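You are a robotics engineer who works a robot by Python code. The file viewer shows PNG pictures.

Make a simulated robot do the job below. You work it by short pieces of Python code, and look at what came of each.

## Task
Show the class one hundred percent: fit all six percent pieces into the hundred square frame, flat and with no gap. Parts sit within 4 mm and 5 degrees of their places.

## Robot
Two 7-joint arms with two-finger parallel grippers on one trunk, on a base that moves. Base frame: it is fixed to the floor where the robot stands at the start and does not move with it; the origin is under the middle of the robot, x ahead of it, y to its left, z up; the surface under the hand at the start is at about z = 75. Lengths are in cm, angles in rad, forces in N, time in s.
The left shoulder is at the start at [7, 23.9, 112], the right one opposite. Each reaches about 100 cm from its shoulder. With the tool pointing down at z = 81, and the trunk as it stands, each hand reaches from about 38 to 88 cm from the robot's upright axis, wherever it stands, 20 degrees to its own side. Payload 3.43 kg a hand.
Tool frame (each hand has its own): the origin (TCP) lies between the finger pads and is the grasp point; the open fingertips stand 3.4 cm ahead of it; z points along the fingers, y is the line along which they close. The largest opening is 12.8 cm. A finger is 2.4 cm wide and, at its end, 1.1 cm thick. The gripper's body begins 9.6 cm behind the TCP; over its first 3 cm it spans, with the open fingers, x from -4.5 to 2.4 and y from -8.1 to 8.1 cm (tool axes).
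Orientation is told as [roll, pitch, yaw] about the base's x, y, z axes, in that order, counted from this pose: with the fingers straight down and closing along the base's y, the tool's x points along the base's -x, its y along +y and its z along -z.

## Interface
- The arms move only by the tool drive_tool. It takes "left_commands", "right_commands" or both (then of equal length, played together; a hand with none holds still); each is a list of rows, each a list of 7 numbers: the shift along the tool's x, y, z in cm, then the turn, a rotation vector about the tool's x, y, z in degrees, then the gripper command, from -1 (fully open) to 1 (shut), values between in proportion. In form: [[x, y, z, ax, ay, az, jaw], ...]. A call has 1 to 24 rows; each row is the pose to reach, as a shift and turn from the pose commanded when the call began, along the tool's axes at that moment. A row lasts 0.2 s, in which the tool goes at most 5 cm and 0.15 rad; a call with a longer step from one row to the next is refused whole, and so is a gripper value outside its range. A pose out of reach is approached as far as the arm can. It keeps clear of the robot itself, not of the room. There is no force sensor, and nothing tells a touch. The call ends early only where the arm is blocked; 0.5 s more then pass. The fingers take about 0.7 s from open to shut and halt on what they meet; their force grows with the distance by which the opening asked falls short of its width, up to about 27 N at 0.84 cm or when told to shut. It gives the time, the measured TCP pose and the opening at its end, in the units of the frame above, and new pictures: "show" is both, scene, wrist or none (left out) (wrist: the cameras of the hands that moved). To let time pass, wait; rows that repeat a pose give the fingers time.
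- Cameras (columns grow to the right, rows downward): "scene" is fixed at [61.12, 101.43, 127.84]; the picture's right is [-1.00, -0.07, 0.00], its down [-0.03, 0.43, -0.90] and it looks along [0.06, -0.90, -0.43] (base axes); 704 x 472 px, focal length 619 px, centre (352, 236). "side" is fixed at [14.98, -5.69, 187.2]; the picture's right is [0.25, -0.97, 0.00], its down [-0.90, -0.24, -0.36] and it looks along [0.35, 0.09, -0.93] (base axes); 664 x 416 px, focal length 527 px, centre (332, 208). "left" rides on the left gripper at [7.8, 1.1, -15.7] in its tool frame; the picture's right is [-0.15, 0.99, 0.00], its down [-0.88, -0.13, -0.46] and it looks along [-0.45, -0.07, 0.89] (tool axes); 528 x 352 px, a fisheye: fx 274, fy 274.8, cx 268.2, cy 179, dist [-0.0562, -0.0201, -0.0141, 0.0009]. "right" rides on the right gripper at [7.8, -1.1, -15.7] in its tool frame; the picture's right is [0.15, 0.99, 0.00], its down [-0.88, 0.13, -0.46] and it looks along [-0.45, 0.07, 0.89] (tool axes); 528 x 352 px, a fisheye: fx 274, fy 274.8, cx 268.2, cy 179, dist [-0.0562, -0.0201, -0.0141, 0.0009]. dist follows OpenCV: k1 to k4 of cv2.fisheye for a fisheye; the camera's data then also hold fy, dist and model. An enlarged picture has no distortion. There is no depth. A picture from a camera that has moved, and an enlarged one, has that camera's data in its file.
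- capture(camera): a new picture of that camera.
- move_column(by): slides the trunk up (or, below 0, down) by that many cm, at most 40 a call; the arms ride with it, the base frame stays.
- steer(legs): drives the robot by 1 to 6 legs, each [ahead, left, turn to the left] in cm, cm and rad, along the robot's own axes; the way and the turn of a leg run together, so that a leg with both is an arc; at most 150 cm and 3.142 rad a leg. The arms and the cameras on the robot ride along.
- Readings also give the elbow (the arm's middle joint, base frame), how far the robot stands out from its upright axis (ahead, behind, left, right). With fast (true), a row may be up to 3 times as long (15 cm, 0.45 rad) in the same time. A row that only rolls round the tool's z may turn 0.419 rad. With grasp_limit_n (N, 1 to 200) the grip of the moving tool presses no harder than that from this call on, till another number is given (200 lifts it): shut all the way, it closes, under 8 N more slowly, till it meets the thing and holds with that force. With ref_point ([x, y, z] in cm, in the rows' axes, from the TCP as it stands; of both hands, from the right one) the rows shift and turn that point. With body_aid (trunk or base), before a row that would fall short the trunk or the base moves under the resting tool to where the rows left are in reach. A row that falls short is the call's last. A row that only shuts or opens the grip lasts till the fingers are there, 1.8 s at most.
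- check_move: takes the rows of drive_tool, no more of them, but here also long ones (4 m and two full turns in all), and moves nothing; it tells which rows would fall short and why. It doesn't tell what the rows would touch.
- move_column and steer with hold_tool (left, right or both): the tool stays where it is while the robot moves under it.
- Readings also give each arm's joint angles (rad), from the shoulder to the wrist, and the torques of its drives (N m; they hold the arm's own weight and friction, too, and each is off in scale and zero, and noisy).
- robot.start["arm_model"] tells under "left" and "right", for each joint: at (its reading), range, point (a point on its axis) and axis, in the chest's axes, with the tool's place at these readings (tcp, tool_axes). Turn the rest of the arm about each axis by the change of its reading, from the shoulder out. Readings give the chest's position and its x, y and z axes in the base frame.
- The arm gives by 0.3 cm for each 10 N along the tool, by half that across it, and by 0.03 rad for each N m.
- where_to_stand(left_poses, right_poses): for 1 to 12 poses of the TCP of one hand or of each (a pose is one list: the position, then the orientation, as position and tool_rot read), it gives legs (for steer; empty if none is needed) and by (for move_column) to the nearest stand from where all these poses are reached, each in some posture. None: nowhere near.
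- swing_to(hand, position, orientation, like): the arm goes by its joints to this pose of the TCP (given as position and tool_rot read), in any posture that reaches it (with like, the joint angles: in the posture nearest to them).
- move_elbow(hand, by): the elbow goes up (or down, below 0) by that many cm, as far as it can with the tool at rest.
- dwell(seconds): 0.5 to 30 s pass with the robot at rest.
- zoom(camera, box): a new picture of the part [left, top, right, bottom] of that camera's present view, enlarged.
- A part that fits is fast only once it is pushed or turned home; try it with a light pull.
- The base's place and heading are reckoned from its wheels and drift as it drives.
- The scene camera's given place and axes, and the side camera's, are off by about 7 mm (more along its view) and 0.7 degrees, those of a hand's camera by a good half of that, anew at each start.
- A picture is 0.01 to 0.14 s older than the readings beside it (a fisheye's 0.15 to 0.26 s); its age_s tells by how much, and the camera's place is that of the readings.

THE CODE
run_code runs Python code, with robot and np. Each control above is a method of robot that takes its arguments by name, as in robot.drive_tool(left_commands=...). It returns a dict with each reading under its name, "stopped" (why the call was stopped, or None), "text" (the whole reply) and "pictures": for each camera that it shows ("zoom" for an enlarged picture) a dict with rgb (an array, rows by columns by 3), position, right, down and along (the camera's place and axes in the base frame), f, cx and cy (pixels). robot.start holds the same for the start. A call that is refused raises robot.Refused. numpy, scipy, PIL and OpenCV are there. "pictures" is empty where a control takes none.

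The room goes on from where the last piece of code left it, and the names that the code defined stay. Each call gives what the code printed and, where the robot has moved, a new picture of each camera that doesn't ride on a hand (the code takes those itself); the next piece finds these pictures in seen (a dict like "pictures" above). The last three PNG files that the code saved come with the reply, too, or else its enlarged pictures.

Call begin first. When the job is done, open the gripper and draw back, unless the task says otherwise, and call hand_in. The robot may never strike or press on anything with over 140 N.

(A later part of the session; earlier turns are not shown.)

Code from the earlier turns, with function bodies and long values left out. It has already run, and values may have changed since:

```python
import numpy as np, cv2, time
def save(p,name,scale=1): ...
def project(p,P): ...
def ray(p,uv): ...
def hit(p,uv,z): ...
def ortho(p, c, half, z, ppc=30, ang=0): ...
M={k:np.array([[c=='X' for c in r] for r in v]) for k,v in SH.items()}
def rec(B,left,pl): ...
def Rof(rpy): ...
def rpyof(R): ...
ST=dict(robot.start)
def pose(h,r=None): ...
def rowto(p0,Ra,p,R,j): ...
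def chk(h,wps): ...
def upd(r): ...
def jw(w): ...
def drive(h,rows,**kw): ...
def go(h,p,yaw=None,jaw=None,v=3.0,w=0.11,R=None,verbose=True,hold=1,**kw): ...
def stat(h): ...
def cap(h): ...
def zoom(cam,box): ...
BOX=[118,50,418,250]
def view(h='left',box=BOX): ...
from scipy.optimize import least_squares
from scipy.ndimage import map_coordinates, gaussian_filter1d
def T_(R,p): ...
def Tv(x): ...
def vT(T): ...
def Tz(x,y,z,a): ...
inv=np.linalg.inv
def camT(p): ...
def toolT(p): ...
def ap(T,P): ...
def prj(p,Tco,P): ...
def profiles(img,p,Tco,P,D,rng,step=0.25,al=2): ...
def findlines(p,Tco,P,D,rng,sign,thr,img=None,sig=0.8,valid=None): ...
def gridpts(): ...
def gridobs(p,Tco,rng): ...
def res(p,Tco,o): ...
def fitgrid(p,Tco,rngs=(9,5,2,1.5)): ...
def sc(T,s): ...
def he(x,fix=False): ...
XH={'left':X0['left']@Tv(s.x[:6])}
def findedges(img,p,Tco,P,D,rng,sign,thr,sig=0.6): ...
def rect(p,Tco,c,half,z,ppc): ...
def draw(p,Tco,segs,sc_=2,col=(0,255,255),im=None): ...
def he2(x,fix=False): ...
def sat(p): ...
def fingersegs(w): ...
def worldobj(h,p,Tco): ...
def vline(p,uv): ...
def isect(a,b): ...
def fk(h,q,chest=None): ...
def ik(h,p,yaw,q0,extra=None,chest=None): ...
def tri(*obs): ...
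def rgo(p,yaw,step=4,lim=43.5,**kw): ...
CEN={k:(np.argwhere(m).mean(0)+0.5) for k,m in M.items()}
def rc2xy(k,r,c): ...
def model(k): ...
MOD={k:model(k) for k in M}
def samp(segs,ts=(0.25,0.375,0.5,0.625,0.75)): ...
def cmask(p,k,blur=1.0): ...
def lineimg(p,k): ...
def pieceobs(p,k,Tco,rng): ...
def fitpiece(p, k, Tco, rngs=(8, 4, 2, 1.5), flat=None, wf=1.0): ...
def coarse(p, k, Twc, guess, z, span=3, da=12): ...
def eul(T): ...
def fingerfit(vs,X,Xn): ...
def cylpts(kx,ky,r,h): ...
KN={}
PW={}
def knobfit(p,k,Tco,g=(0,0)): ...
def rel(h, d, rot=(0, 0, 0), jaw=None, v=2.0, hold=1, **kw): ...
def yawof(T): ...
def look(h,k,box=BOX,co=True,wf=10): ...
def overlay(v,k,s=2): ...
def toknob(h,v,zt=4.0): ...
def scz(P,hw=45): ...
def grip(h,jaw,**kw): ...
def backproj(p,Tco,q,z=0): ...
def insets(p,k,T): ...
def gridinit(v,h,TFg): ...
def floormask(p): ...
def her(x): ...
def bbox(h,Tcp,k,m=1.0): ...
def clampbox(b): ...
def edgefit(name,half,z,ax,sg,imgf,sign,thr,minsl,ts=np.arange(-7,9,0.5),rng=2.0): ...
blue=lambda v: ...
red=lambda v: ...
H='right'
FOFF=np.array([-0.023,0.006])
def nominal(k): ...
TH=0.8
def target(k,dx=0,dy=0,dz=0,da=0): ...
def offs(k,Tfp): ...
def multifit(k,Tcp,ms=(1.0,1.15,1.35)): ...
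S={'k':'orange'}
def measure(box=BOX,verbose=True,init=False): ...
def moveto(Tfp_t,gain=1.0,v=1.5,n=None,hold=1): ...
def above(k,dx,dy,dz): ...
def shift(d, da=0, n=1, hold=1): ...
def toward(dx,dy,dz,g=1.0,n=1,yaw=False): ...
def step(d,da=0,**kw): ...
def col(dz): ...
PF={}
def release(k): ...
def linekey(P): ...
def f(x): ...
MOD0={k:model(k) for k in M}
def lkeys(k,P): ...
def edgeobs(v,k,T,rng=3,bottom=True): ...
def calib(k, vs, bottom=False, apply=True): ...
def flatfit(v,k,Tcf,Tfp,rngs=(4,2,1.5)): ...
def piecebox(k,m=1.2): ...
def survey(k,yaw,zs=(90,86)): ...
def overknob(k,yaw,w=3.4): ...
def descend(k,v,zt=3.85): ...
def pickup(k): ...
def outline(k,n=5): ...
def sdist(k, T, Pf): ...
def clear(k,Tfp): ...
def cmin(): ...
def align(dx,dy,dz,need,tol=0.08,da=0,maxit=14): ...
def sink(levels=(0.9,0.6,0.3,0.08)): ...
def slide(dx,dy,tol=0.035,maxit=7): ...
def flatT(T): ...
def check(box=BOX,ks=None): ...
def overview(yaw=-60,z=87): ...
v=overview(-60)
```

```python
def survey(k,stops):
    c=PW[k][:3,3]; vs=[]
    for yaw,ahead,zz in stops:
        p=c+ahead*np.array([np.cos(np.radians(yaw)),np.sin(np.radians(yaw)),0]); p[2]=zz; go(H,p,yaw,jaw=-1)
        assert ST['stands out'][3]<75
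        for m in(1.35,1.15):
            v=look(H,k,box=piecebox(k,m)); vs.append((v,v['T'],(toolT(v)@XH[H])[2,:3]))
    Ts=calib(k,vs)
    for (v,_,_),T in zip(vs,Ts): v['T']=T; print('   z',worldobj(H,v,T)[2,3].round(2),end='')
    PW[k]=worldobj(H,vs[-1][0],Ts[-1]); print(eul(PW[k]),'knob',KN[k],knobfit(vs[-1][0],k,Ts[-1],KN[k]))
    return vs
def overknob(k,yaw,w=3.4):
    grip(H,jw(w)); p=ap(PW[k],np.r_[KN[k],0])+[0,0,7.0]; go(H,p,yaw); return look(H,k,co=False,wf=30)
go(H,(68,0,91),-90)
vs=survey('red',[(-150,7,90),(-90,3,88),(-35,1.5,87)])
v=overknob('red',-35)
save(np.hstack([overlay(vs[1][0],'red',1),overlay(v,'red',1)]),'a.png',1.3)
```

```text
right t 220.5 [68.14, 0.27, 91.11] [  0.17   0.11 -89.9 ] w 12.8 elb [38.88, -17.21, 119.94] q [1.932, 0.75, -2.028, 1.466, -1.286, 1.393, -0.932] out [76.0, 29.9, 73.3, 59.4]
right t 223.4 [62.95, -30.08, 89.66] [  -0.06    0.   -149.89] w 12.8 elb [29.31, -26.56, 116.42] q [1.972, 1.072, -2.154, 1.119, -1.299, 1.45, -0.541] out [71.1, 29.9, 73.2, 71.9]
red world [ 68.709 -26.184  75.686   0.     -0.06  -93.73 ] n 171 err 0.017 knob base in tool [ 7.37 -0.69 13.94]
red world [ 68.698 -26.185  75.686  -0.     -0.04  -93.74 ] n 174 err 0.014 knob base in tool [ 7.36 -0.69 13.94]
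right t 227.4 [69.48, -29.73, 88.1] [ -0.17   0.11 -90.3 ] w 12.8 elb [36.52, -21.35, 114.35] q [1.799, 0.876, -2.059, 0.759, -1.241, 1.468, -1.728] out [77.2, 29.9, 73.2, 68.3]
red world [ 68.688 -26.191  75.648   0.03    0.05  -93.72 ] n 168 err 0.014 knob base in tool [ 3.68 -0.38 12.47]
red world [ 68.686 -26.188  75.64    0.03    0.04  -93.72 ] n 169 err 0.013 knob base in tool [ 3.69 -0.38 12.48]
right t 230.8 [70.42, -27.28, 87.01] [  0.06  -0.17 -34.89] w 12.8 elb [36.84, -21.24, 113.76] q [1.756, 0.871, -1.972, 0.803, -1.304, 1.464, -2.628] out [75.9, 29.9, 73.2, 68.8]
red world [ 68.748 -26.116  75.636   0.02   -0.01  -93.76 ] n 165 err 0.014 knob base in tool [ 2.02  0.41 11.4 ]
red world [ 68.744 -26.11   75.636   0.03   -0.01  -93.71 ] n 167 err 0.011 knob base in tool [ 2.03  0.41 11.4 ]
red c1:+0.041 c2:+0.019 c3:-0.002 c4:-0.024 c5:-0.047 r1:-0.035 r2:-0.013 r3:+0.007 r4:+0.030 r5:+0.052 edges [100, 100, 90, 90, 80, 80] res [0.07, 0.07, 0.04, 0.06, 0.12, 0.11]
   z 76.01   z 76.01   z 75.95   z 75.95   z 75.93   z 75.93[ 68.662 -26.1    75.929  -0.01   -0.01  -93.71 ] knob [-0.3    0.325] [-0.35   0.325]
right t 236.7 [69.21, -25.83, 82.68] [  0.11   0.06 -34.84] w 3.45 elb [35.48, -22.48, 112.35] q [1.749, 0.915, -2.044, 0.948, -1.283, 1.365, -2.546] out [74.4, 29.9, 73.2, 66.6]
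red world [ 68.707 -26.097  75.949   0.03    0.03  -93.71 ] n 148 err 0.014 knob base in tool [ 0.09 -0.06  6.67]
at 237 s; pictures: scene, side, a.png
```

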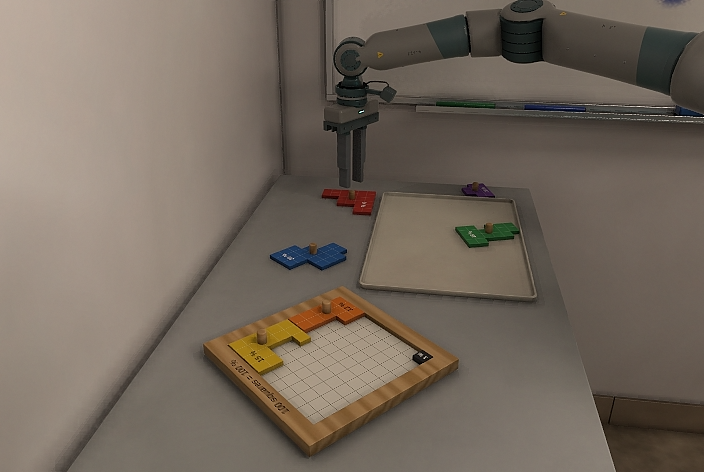

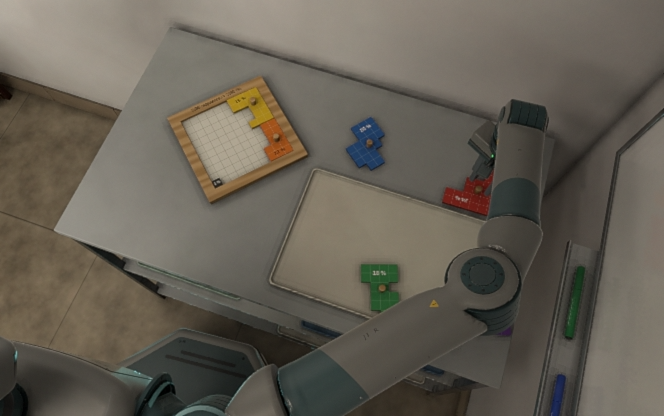

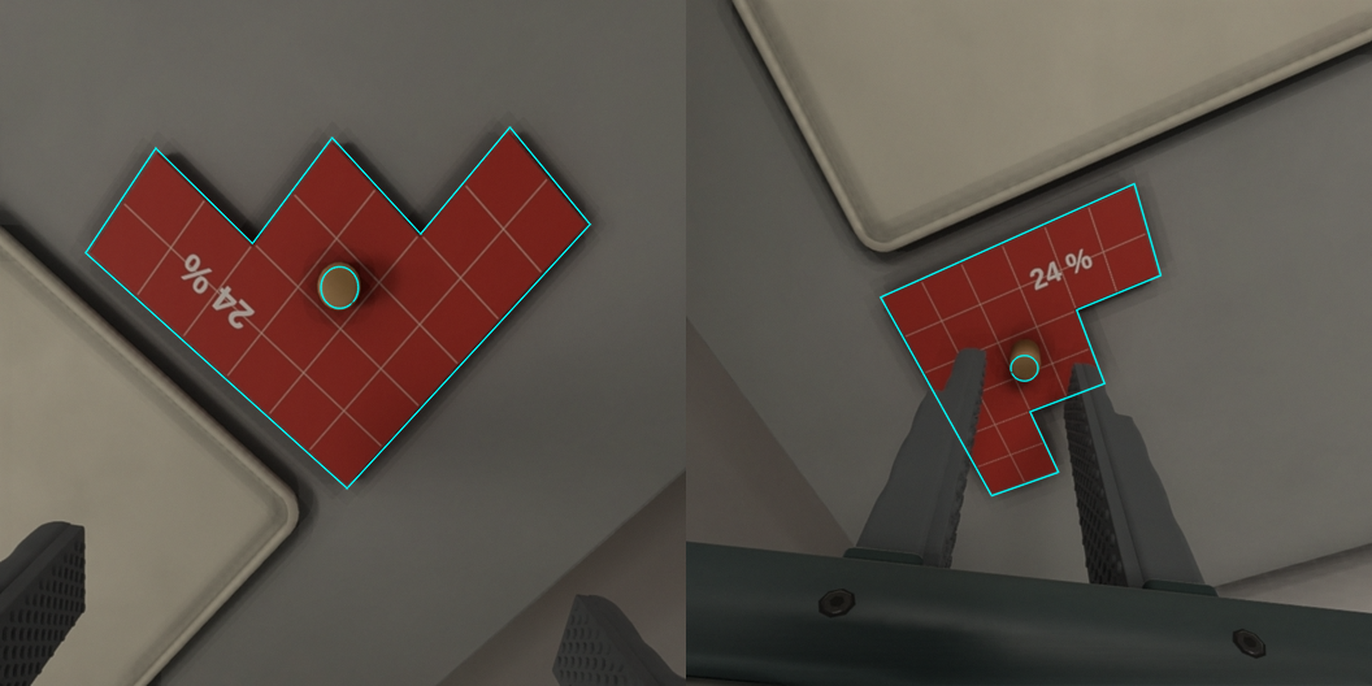

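```python
v=descend('red',v)
assert np.abs(v['kt']-[0,0,3.85]).max()<0.25
v=pickup('red'); save(v,'b.png')
go(H,(68,5,89),-100)
above('red',0.05,-0.2,5); measure()
moveto(target('red',0.05,-0.2,2.2)); measure()
ok=align(0.045,-0.2,1.15,0.075)
save(S['v'],'a.png',2)
```

```text
red world [ 68.646 -26.242  75.884  -0.02   -0.02  -93.71 ] n 139 err 0.021 knob base in tool [-0.01  0.12  5.11]
red world [ 68.66  -26.073  75.898  -0.02   -0.01  -93.72 ] n 133 err 0.018 knob base in tool [-0.08 -0.01  3.77]
width 1.31
red world [ 68.638 -26.059  75.905  -0.04   -0.01  -93.61 ] n 111 err 0.017 knob base in tool [-0.06 -0.    3.76]
in hand change [-0.001 -0.001 -0.003  0.05   0.11   0.01 ] 337 0.018 width 1.31 tool<-piece [  -0.056   -0.       3.766 -179.97     0.15  -121.21 ]
right t 248.3 [67.94, 5.08, 88.87] [   0.29   -0.52 -100.32] w 1.31 elb [40.7, -14.21, 120.63] q [1.953, 0.665, -2.11, 1.508, -1.253, 1.307, -0.661] out [74.5, 29.9, 73.2, 56.8]
right t 251.4 [68.45, 38.54, 85.99] [  -0.52    0.   -167.88] w 1.31 elb [48.41, 12.79, 119.5] q [1.871, 0.003, -2.114, 1.175, -1.051, 1.215, 0.791] out [78.5, 29.9, 73.3, 30.9]
off [-0.237 -0.213  5.14 ] [0.22 0.62 0.08] | grid 156 0.016 | slip [0. 0. 0.] [-0.  0. -0.] | F [ 68.572  31.439  76.24  -46.69 ]
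off [ 0.179 -0.172  2.182] [-0.12 -0.39  0.12] | grid 154 0.018 | slip [0. 0. 0.] [ 0.  0. -0.] | F [ 68.549  31.593  76.276 -46.68 ]
off [ 0.052 -0.177  1.226] [-0.1  -0.39  0.12] | grid 162 0.013 | slip [0.   0.   0.01] [ 0.  0. -0.] | F [ 68.58   31.562  76.239 -46.69 ]
aligned {'wall': 0.102, 'yellow': 0.105}
at 255 s; pictures: scene, side, b.png, a.png
```

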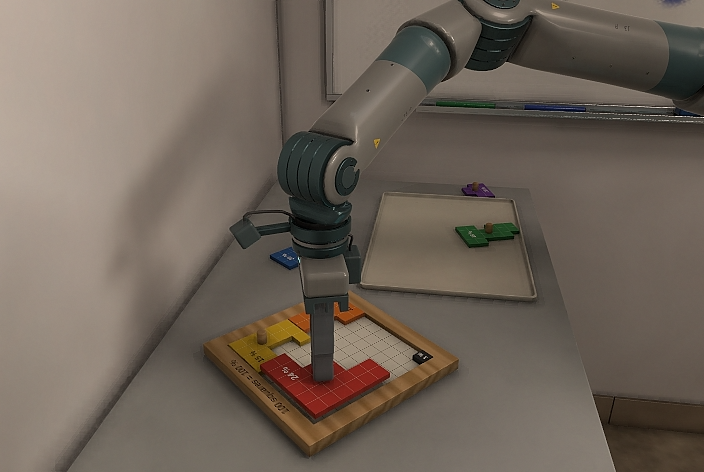

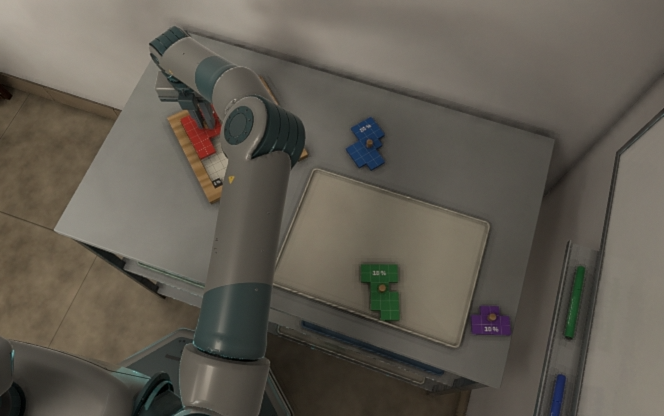

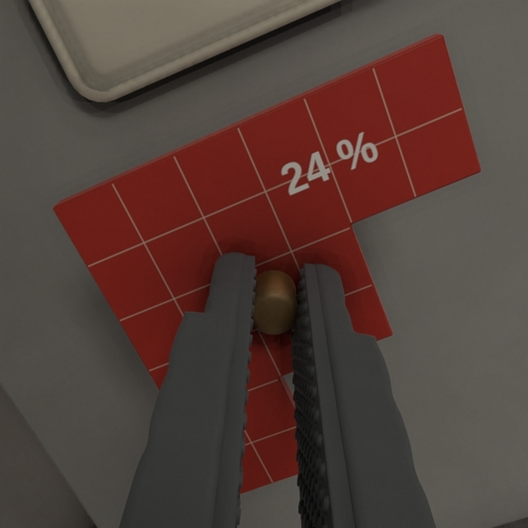

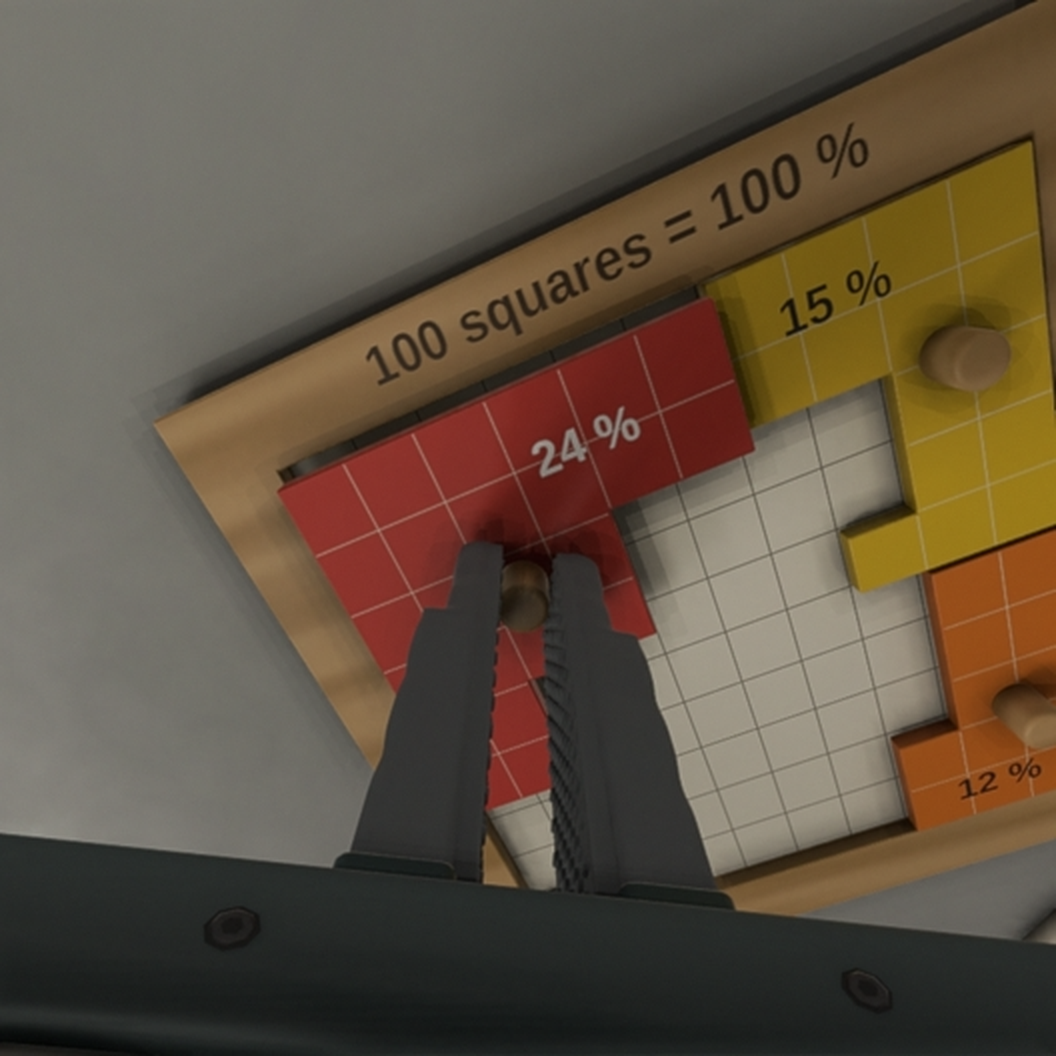

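```python
v=S['v']; Tf,o,e=flatfit(v,'yellow',v['Tcf'],PF['yellow']); print('yellow',np.round(offs('yellow',Tf),3),len(o[0]),e,np.round(offs('yellow',inv(v['Tcf'])@fitpiece(v,'yellow',v['Tcf']@Tf,(2,1.5))[0]),3))
ok=sink()
if ok: slide(-0.045,0.045)
save(zoom(H,clampbox(bbox(H,S['Tcp'],'red',1.2))),'a.png',2)
```

```text
yellow [ 0.035 -0.004  0.     0.     0.    -0.211] 88 0.13650687655042626 [ 0.     0.021  0.079  0.     0.008 -0.211]
column -0.326 -> moved [ 0.032 -0.011 -0.345 -0.009  0.027 -0.003]  off [ 0.083 -0.188  0.882 -0.108 -0.364  0.118] slip [0. 0. 0.] [ 0.  0. -0.]
column -0.282 -> moved [ 0.023 -0.003 -0.344 -0.001 -0.012 -0.001]  off [ 0.106 -0.191  0.538 -0.109 -0.376  0.117] slip [0. 0. 0.] [ 0.  0. -0.]
column -0.238 -> moved [-0.016 -0.05  -0.233 -0.01  -0.003 -0.008]  off [ 0.09  -0.241  0.305 -0.12  -0.379  0.109] slip [-0.  0.  0.] [ 0.  0. -0.]
column -0.225 -> moved [ 0.009  0.004 -0.206  0.043  0.048  0.016]  off [ 0.099 -0.237  0.099 -0.076 -0.331  0.125] slip [-0.  0.  0.] [ 0.  0. -0.]
{'wall': 0.149, 'yellow': 0.057}
off [-0.043 -0.116  0.08 ] [-0.07 -0.31  0.11] | grid 168 0.012 | slip [0.   0.   0.01] [-0.  -0.  -0.1] | F [ 68.594  31.463  76.364 -46.66 ]
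off [-0.036  0.008  0.145] [-0.14 -0.36  0.11] | grid 170 0.013 | slip [0.   0.   0.01] [-0.  -0.  -0.1] | F [ 68.57   31.535  76.276 -46.71 ]
off [-0.034  0.019  0.153] [-0.12 -0.37  0.12] | grid 169 0.013 | slip [0.   0.   0.01] [-0.  -0.  -0.1] | F [ 68.569  31.538  76.281 -46.71 ]
{'wall': 0.016, 'yellow': 0.19}
at 263 s; pictures: scene, side, a.png
```

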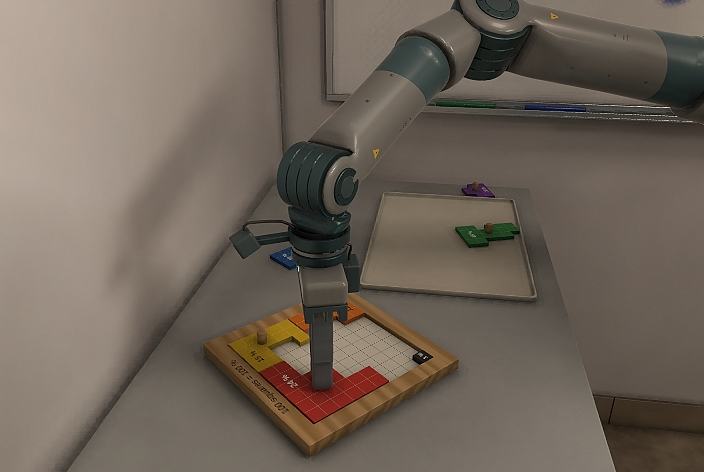

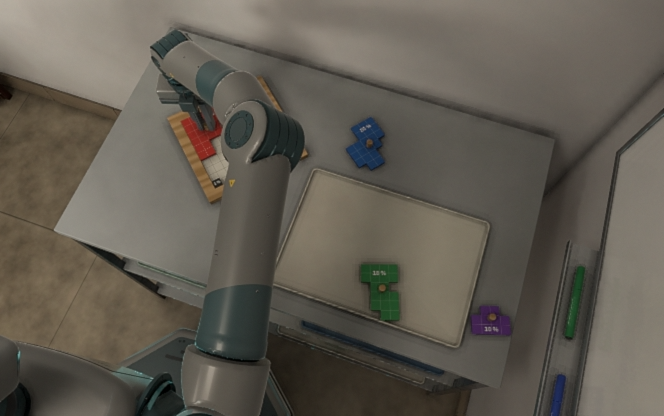

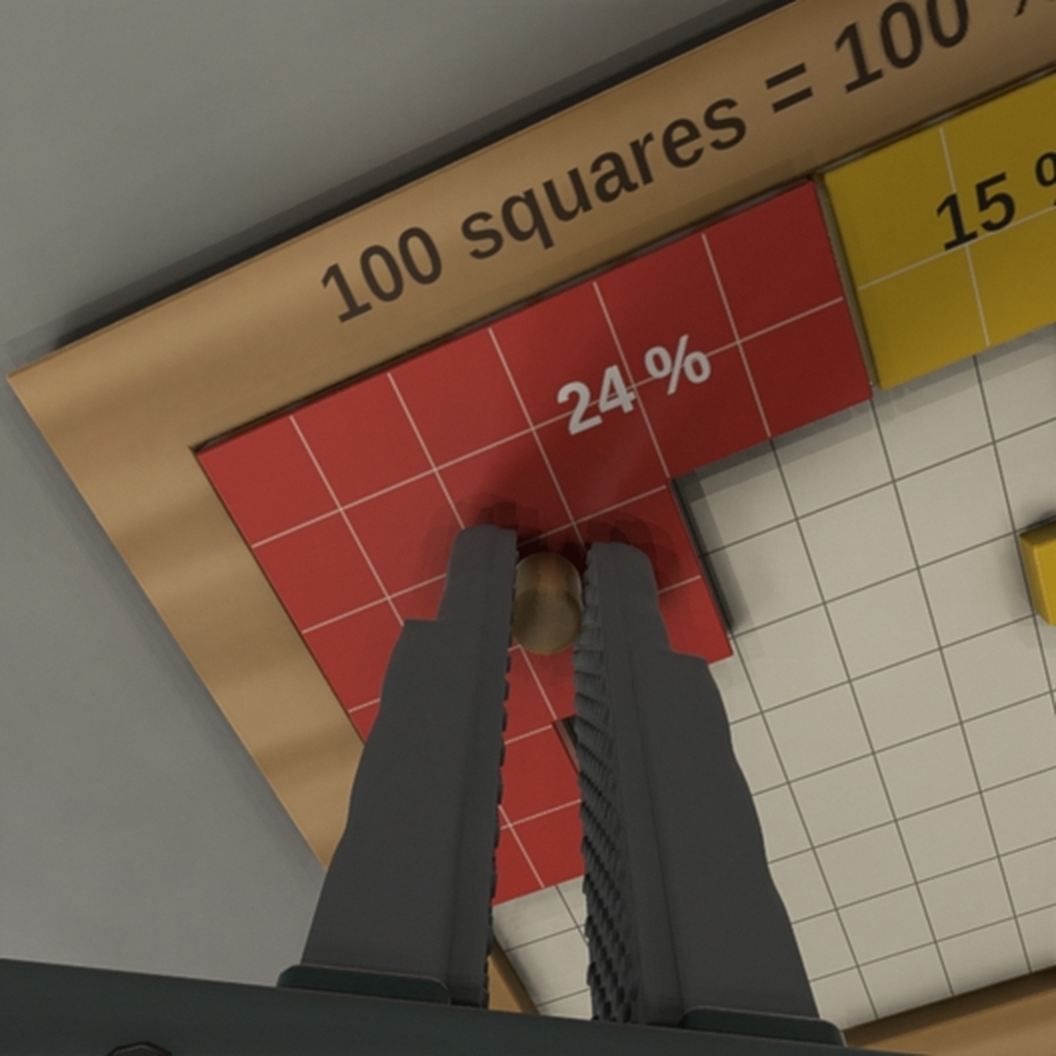

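```python
col(-(S['off'][2]-0.03))
release('red')
def rescale(k,f): MOD[k]=([(a*f,b*f) for a,b in MOD[k][0]],MOD[k][1])
rescale('yellow',1.0035)
fitgrid0=fitgrid
RIM={(0,1):(12.467,0.648),(0,-1):(12.513,0.609),(1,1):(12.492,0.631),(1,-1):(12.481,0.629)}
def rimobs(v,Tcf,rng):
    C=inv(Tcf)[:3,3]; P=[];D=[];N=[]
    for (ax,sg),(hf,z) in RIM.items():
        if sg*(sg*hf-C[ax])/C[2]<0.04: continue
        for t in np.arange(-11.5,11.6,0.5):
            p=np.zeros(3);p[ax]=sg*hf;p[1-ax]=t;p[2]=z; d=np.zeros(3);d[1-ax]=1; n=np.zeros(3);n[ax]=sg; P.append(p);D.append(d);N.append(n)
    P,D,N=map(np.array,(P,D,N)); im=sat(v); ok,q,n=findedges(im,v,Tcf,P,D,rng,0,5)
    a=prj(v,Tcf,P-0.5*N); b=prj(v,Tcf,P+0.5*N); g=lambda u,I:map_coordinates(I,[u[:,1],u[:,0]],order=1,cval=-99)
    ok&=(g(a,im)>35)&(g(b,im)<20)&(g(b,im)>-20)
    return P[ok],q[ok],n[ok]
def fitframe(v,Tcf,rngs=(6,3,2,1.5)):
    for rng in rngs:
        obs=[gridobs(v,Tcf,rng),rimobs(v,Tcf,rng)]; wts=[1,0.6]
        for k,T in PF.items():
            if k==S.get('held'): continue
            o=pieceobs(v,k,Tcf@flatT(T),rng); obs.append((ap(flatT(T),o[0]),o[1],o[2])); wts.append(0.3)
        s=least_squares(lambda x:np.concatenate([res(v,Tcf@Tv(x),o)*w for o,w in zip(obs,wts)]),np.zeros(6),loss='cauchy',f_scale=max(0.15,rng/8)); Tcf=Tcf@Tv(s.x)
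    v['nobs']=[(len(o[0]),round(float(np.median(abs(res(v,Tcf,o)))),2) if len(o[0]) else 0) for o in obs]
    return Tcf,tuple(np.concatenate([o[i] for o in obs]) for i in range(3)),np.median(np.abs(s.fun))
v=overview(-60); v2=v
T,o,e=fitframe(v,v['Tcf']); print(eul(inv(v['Tcf'])@T),v['nobs'])
fitgrid=fitframe
v=overview(-140); print(v['nobs'])
save(np.hstack([v2['rgb'],v['rgb']]),'a.png',1.3)
```

```text
column -0.123 -> moved [-0.014  0.039 -0.104  0.065  0.118  0.007]  off [-0.049  0.058  0.05  -0.057 -0.254  0.123] slip [ 0.   -0.    0.01] [-0.1 -0.2 -0.1]
frame [ 68.605  31.59   76.309  -0.01   -0.02  -46.71 ] 236 0.02
   orange flat [ 0.062 -0.07  -0.021] 69 0.068 free [ 0.08 -0.08 -0.03 -0.12  0.28 -0.11]
   yellow flat [ 0.034 -0.004 -0.197] 66 0.058 free [ 0.02 -0.01  0.02  0.22  0.05 -0.11]
   red flat [-0.062  0.035 -0.018] 163 0.104 free [-0.07  0.02  0.08 -0.05  0.01  0.  ]
[ 0.001 -0.001 -0.005 -0.01   0.    -0.   ] [(236, 0.02), (164, 0.04), (69, 0.07), (66, 0.06), (164, 0.12)]
frame [ 68.606  31.582  76.386  -0.09   -0.01  -46.71 ] 710 0.026
   orange flat [ 0.059 -0.074  0.03 ] 62 0.043 free [ 0.09 -0.12 -0.09 -0.24  0.35 -0.12]
   yellow flat [ 0.031 -0.007 -0.216] 89 0.032 free [ 0.03 -0.01  0.01  0.07  0.11 -0.2 ]
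   red flat [-0.061  0.036 -0.005] 162 0.105 free [-0.05  0.04  0.07  0.01 -0.03  0.  ]
[(235, 0.03), (162, 0.05), (62, 0.07), (89, 0.06), (162, 0.11)]
at 279 s; pictures: scene, side, a.png
```

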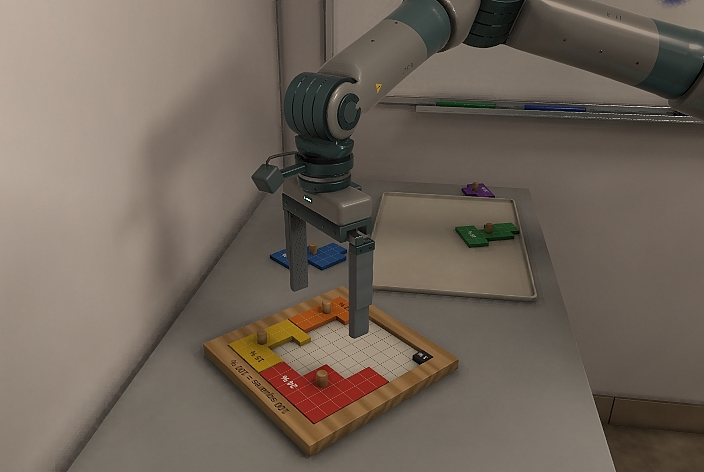

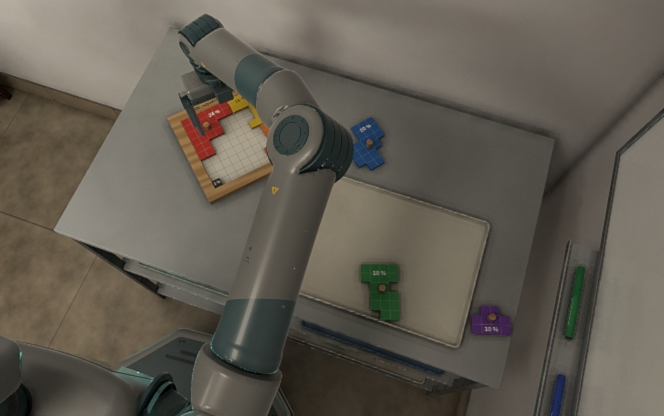

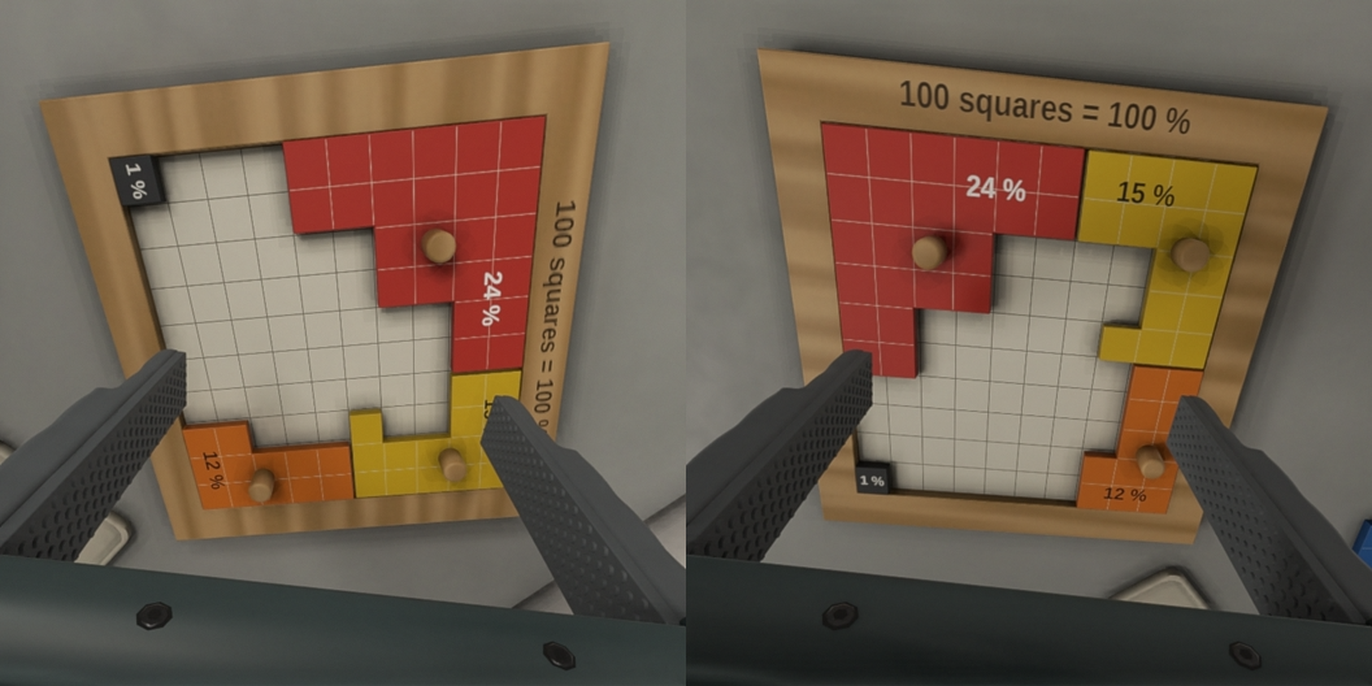

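```python
rescale('red',1.0027); DEL=0.052
go(H,(70,10,90),-140)
vs=survey('blue',[(-150,7,90),(-100,5,88)])
v=overknob('blue',-100)
v=descend('blue',v)
assert np.abs(v['kt']-[0,0,3.85]).max()<0.25
v=pickup('blue'); save(overlay({**v,'T':S['Tcp']},'blue',1),'b.png')
above('blue',0.2,0.045,6); measure()
moveto(target('blue',0.2,0.045,2.2)); measure()
ok=align(0.2,0.045,1.15,0.08); print(S['v']['nobs'])
save(S['v'],'a.png',2)
```

```text
right t 281.5 [69.95, 9.99, 89.99] [   0.06    0.34 -140.09] w 12.73 elb [42.85, -9.67, 120.75] q [1.981, 0.541, -2.128, 1.41, -1.162, 1.307, 0.031] out [77.4, 29.9, 73.3, 52.3]
right t 283.2 [69.39, -2.32, 89.8] [  -0.29    0.23 -149.89] w 12.73 elb [38.93, -16.37, 119.85] q [1.998, 0.724, -2.169, 1.379, -1.19, 1.34, 0.0] out [77.8, 29.9, 73.2, 58.8]
blue world [ 74.719   1.232  75.687  -0.07    0.    -43.43 ] n 133 err 0.015 knob base in tool [ 5.7  -0.02 14.15]
blue world [ 74.726   1.227  75.69   -0.06    0.01  -43.45 ] n 133 err 0.021 knob base in tool [ 5.69 -0.02 14.16]
right t 286.4 [74.48, -4.05, 87.98] [  -0.11   -0.46 -100.21] w 12.73 elb [41.94, -13.82, 116.27] q [1.855, 0.653, -2.042, 1.112, -1.241, 1.415, -1.005] out [82.5, 29.9, 73.2, 55.7]
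blue world [ 74.829   1.318  75.663  -0.04   -0.03  -43.6  ] n 132 err 0.014 knob base in tool [ 4.75 -0.89 12.3 ]
blue world [ 74.832   1.313  75.676  -0.04   -0.03  -43.58 ] n 132 err 0.012 knob base in tool [ 4.74 -0.88 12.29]
blue c1:+0.044 c2:+0.030 c3:+0.014 c4:-0.002 r1:-0.041 r2:-0.025 r3:-0.008 r4:+0.006 r5:+0.022 edges [100, 100, 90, 90] res [0.05, 0.05, 0.05, 0.07]
   z 75.91   z 75.92   z 75.88   z 75.89[ 74.825   1.358  75.891  -0.02   -0.04  -43.58 ] knob [ 0.15  -0.725] [ 0.2 -0.7]
right t 292.0 [74.33, 0.71, 82.95] [   0.     -0.06 -100.15] w 3.43 elb [43.62, -12.11, 114.15] q [1.806, 0.604, -2.073, 1.176, -1.243, 1.316, -0.904] out [81.0, 29.9, 73.2, 54.3]
blue world [ 74.773   1.294  75.859  -0.      0.    -43.55 ] n 107 err 0.016 knob base in tool [-0.05  0.14  7.07]
blue world [ 74.785   1.264  75.914  -0.06   -0.05  -43.44 ] n 99 err 0.017 knob base in tool [ 0.04 -0.02  4.91]
blue world [ 74.861   1.286  75.945  -0.05   -0.07  -43.45 ] n 85 err 0.022 knob base in tool [-0.11  0.13  3.88]
width 1.27
blue world [ 74.704   1.334  75.967  -0.04    0.03  -43.73 ] n 101 err 0.016 knob base in tool [-0.09 -0.02  3.9 ]
in hand change [-0.     0.    -0.003  0.04  -0.07   0.03 ] 309 0.029 width 1.27 tool<-piece [  -0.086   -0.019    3.9   -179.88     0.09   123.91 ]
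right t 303.6 [62.65, 32.0, 87.04] [  -0.17    0.23 -102.67] w 1.27 elb [47.29, 2.97, 120.31] q [1.911, 0.237, -2.0, 1.552, -1.213, 1.244, -0.157] out [69.6, 29.9, 73.3, 38.8]
off [0.431 0.246 5.98 ] [0.23 0.21 0.2 ] | grid 447 0.014 | slip [-0. -0.  0.] [-0. -0.  0.] | F [ 68.67   31.569  76.319 -46.77 ]
off [ 0.055 -0.068  2.242] [-0.2  -0.19 -0.31] | grid 425 0.011 | slip [-0. -0.  0.] [-0. -0.  0.] | F [ 68.635  31.538  76.27  -46.67 ]
off [0.292 0.074 1.169] [-0.29 -0.2   0.19] | grid 422 0.013 | slip [-0. -0.  0.] [-0.  0.  0.] | F [ 68.503  31.601  76.304 -46.72 ]
off [0.225 0.024 1.145] [-0.35 -0.2  -0.21] | grid 416 0.01 | slip [-0. -0.  0.] [-0. -0.  0.] | F [ 68.633  31.598  76.274 -46.61 ]
aligned {'wall': 0.081, 'tile': 0.147, 'red': 0.114}
[(75, 0.02), (80, 0.03), (48, 0.04), (47, 0.03), (166, 0.03)]
at 309 s; pictures: scene, side, b.png, a.png
```

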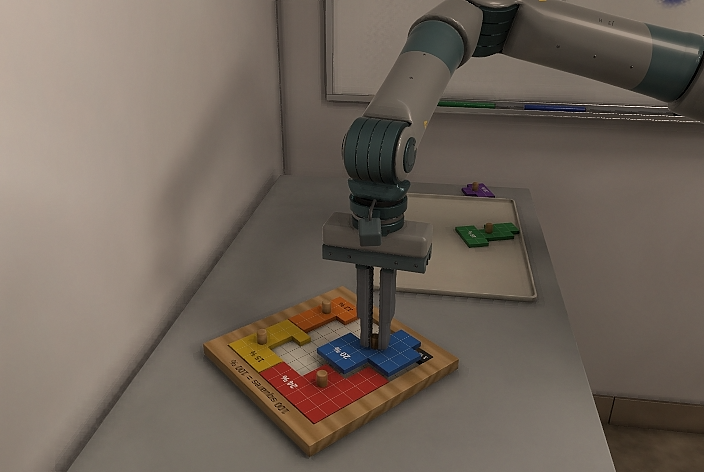

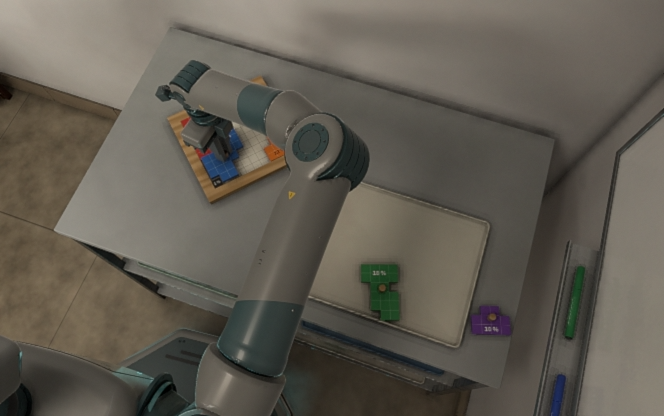

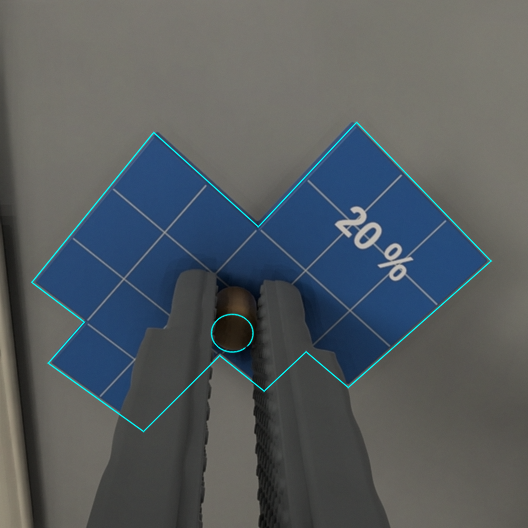

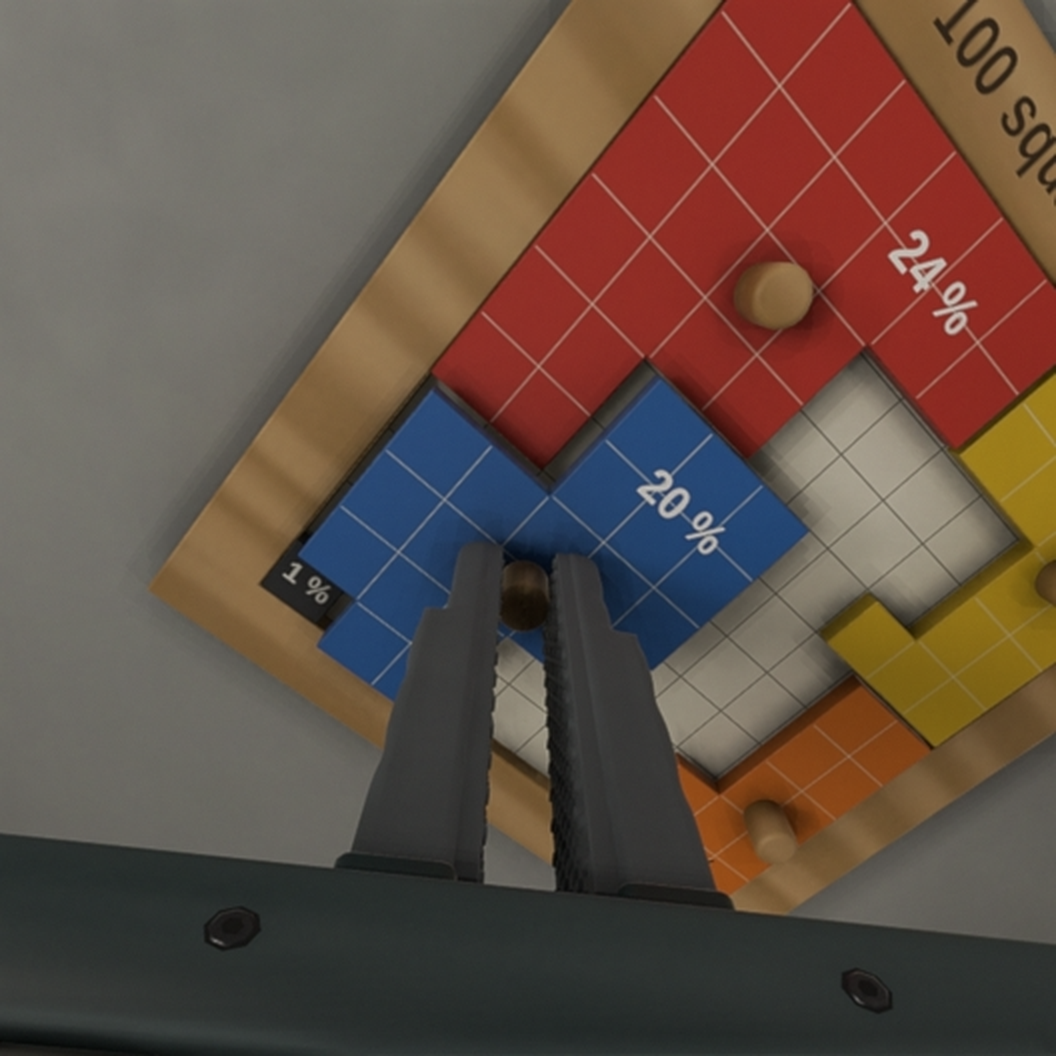

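```python
def finish(k):
    if S['off'][2]>0.05: col(-(S['off'][2]-0.01))
    assert S['off'][2]<0.12
    release(k)
ok=sink()
if ok:
    slide(-0.04,-0.04); save(zoom(H,clampbox(bbox(H,S['Tcp'],'blue',1.2))),'b.png',1.3)
    finish('blue'); v=overview(-100); save(v,'a.png',2)
```

```text
column -0.245 -> moved [ 0.011 -0.016 -0.316 -0.031 -0.023 -0.089]  off [ 0.236  0.008  0.829 -0.386 -0.222 -0.299] slip [-0. -0.  0.] [-0.  0.  0.]
column -0.229 -> moved [-0.035  0.041 -0.189  0.018 -0.015  0.014]  off [ 0.2    0.05   0.64  -0.368 -0.236 -0.286] slip [-0. -0.  0.] [-0. -0.  0.]
column -0.34 -> moved [ 0.02  -0.031 -0.323 -0.005  0.013 -0.02 ]  off [ 0.22   0.019  0.317 -0.373 -0.223 -0.306] slip [-0. -0.  0.] [-0. -0.  0.]
column -0.237 -> moved [ 0.007 -0.008 -0.262  0.003  0.005  0.006]  off [ 0.227  0.011  0.055 -0.37  -0.218 -0.3  ] slip [-0. -0.  0.] [-0.  0.  0.]
{'wall': 0.066, 'tile': 0.139, 'red': 0.121}
off [0.082 0.037 0.096] [-0.38 -0.22 -0.29] | grid 403 0.011 | slip [-0. -0.  0.] [-0.  0.  0.] | F [ 68.502  31.471  76.296 -46.73 ]
off [ 0.034 -0.063  0.081] [-0.36 -0.22 -0.29] | grid 404 0.011 | slip [-0. -0.  0.] [-0.  0.  0.] | F [ 68.612  31.579  76.282 -46.76 ]
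off [-0.025 -0.016  0.075] [-0.37 -0.23 -0.29] | grid 405 0.011 | slip [-0. -0.  0.] [-0.1  0.   0. ] | F [ 68.614  31.571  76.345 -46.74 ]
{'wall': 0.013, 'tile': 0.053, 'red': 0.148}
column -0.065 -> moved [ 0.018 -0.017 -0.017  0.011  0.007 -0.001]  off [-0.007 -0.033  0.058 -0.363 -0.223 -0.293] slip [-0. -0.  0.] [-0.1  0.   0.1]
frame [ 68.632  31.565  76.257   0.02   -0.02  -46.71 ] 709 0.02
   orange flat [ 0.062 -0.074  0.003] 69 0.045 free [ 0.1  -0.1  -0.07 -0.18  0.27 -0.13]
   yellow flat [ 0.035 -0.004 -0.207] 83 0.025 free [ 0.04 -0.   -0.   -0.01 -0.02 -0.21]
   red flat [-0.062  0.04  -0.011] 170 0.016 free [-0.06  0.04  0.    0.05 -0.04 -0.01]
   blue flat [ 0.006 -0.059 -0.264] 106 0.017 free [ 0.01 -0.06 -0.01 -0.   -0.01 -0.26]
at 325 s; pictures: scene, side, b.png, a.png
```

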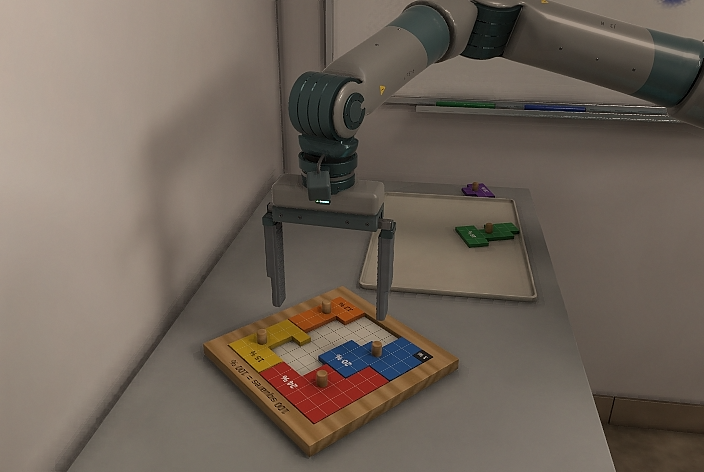

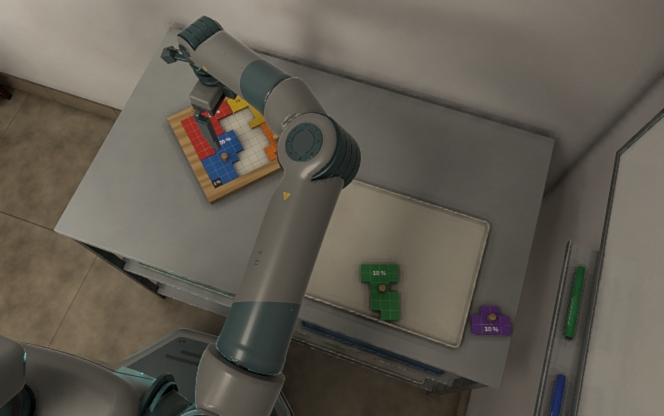

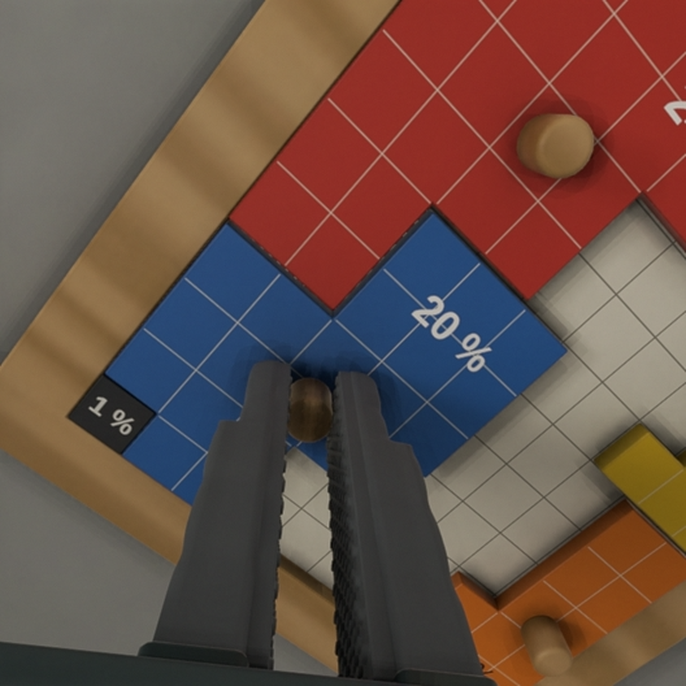

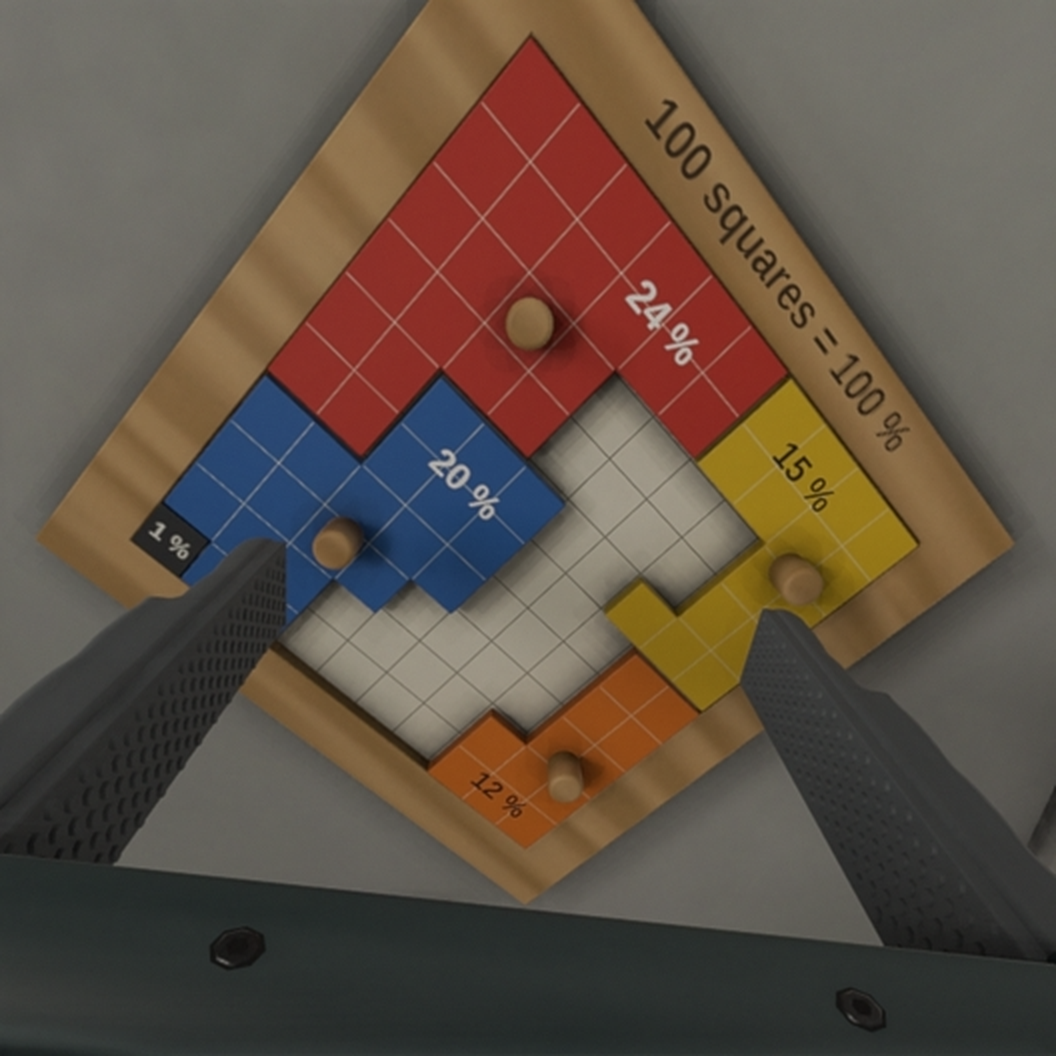

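```python
go(H,(64,24,92),-60)
r=upd(robot.steer(legs=[[0,10,0]])); print(r['stopped'],ST['robot x, y, heading'])
go(H,(68.6,31.6,88),-60); v=view(H,[268-140,10,268+140,290]); T,o,e=fitframe(v,gridinit(v,H,S['TF'])); W=worldobj(H,v,T); print(eul(W),v['nobs'])
dW=Tz(W[0,3],W[1,3],0,yawof(W))@inv(Tz(S['TF'][0,3],S['TF'][1,3],0,yawof(S['TF']))); S['TF']=Tz(*W[:3,3],yawof(W))
PW['green']=dW@Tz(41.6,-9.8,76.3,-75.9); PW['purple']=dW@Tz(40.4,-33.2,75.9,-77.4)
def outy(): return ST['robot x, y, heading'][1]-ST['stands out'][3]
q0=np.array(ST['right_joint angles'])
for p in((48,-14,90),(42,-10,81),(46,-28,90),(40.5,-33,81)):
    for ez in(112,120):
        q,e,pts=ik('right',p,-60,q0,lambda q,pts:[0.2*(pts[3][2]-ez)]); print(p,np.round(q,2),round(e,2),np.round(pts[3],1))
```

```text
right t 327.3 [64.17, 23.9, 92.17] [  0.17   0.34 -60.16] w 12.83 elb [45.21, -4.33, 120.39] q [1.946, 0.408, -1.906, 1.564, -1.222, 1.396, -1.014] out [72.0, 29.9, 73.3, 46.1]
None [-0.4, 43.42, 0.013]
right t 330.3 [68.52, 31.69, 87.89] [ -0.06   0.29 -59.87] w 12.83 elb [46.44, 6.14, 116.88] q [1.857, 0.393, -1.922, 1.412, -1.264, 1.381, -1.143] out [76.5, 29.9, 73.3, 45.8]
[ 68.604  31.608  76.286   0.01    0.02  -46.75 ] [(122, 0.03), (163, 0.04), (69, 0.08), (78, 0.05), (163, 0.05), (129, 0.05)]
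(48, -14, 90) [ 2.39  1.41 -2.32  1.79 -1.44  1.61 -1.75] 0.0 [ 15.3 -22.3 112. ]
(48, -14, 90) [ 2.54  1.36 -2.52  1.78 -1.4   1.55 -1.76] 0.29 [ 15.5 -22.  114. ]
(42, -10, 81) [ 2.43  1.54 -2.52  2.05 -1.59  1.49 -1.59] 0.28 [ 11.4 -23.3 107.5]
(42, -10, 81) [ 2.42  1.52 -2.52  2.04 -1.58  1.48 -1.58] 0.7 [ 12.  -23.2 108.1]
(46, -28, 90) [ 2.59  1.47 -2.52  1.45 -1.49  1.65 -2.15] 0.08 [ 12.8 -22.9 110.6]
(46, -28, 90) [ 2.57  1.45 -2.52  1.43 -1.48  1.65 -2.16] 0.47 [ 13.3 -22.8 111.2]
(40.5, -33, 81) [ 0.22  1.72 -0.49  1.43 -1.39  1.33 -2.3 ] 0.0 [  9.  -23.1 112. ]
(40.5, -33, 81) [-0.2   1.94 -0.42  1.43 -1.06  1.05 -2.41] 0.0 [ 12.9 -20.9 120. ]
at 331 s; pictures: scene, side, 560_zoom.png
```

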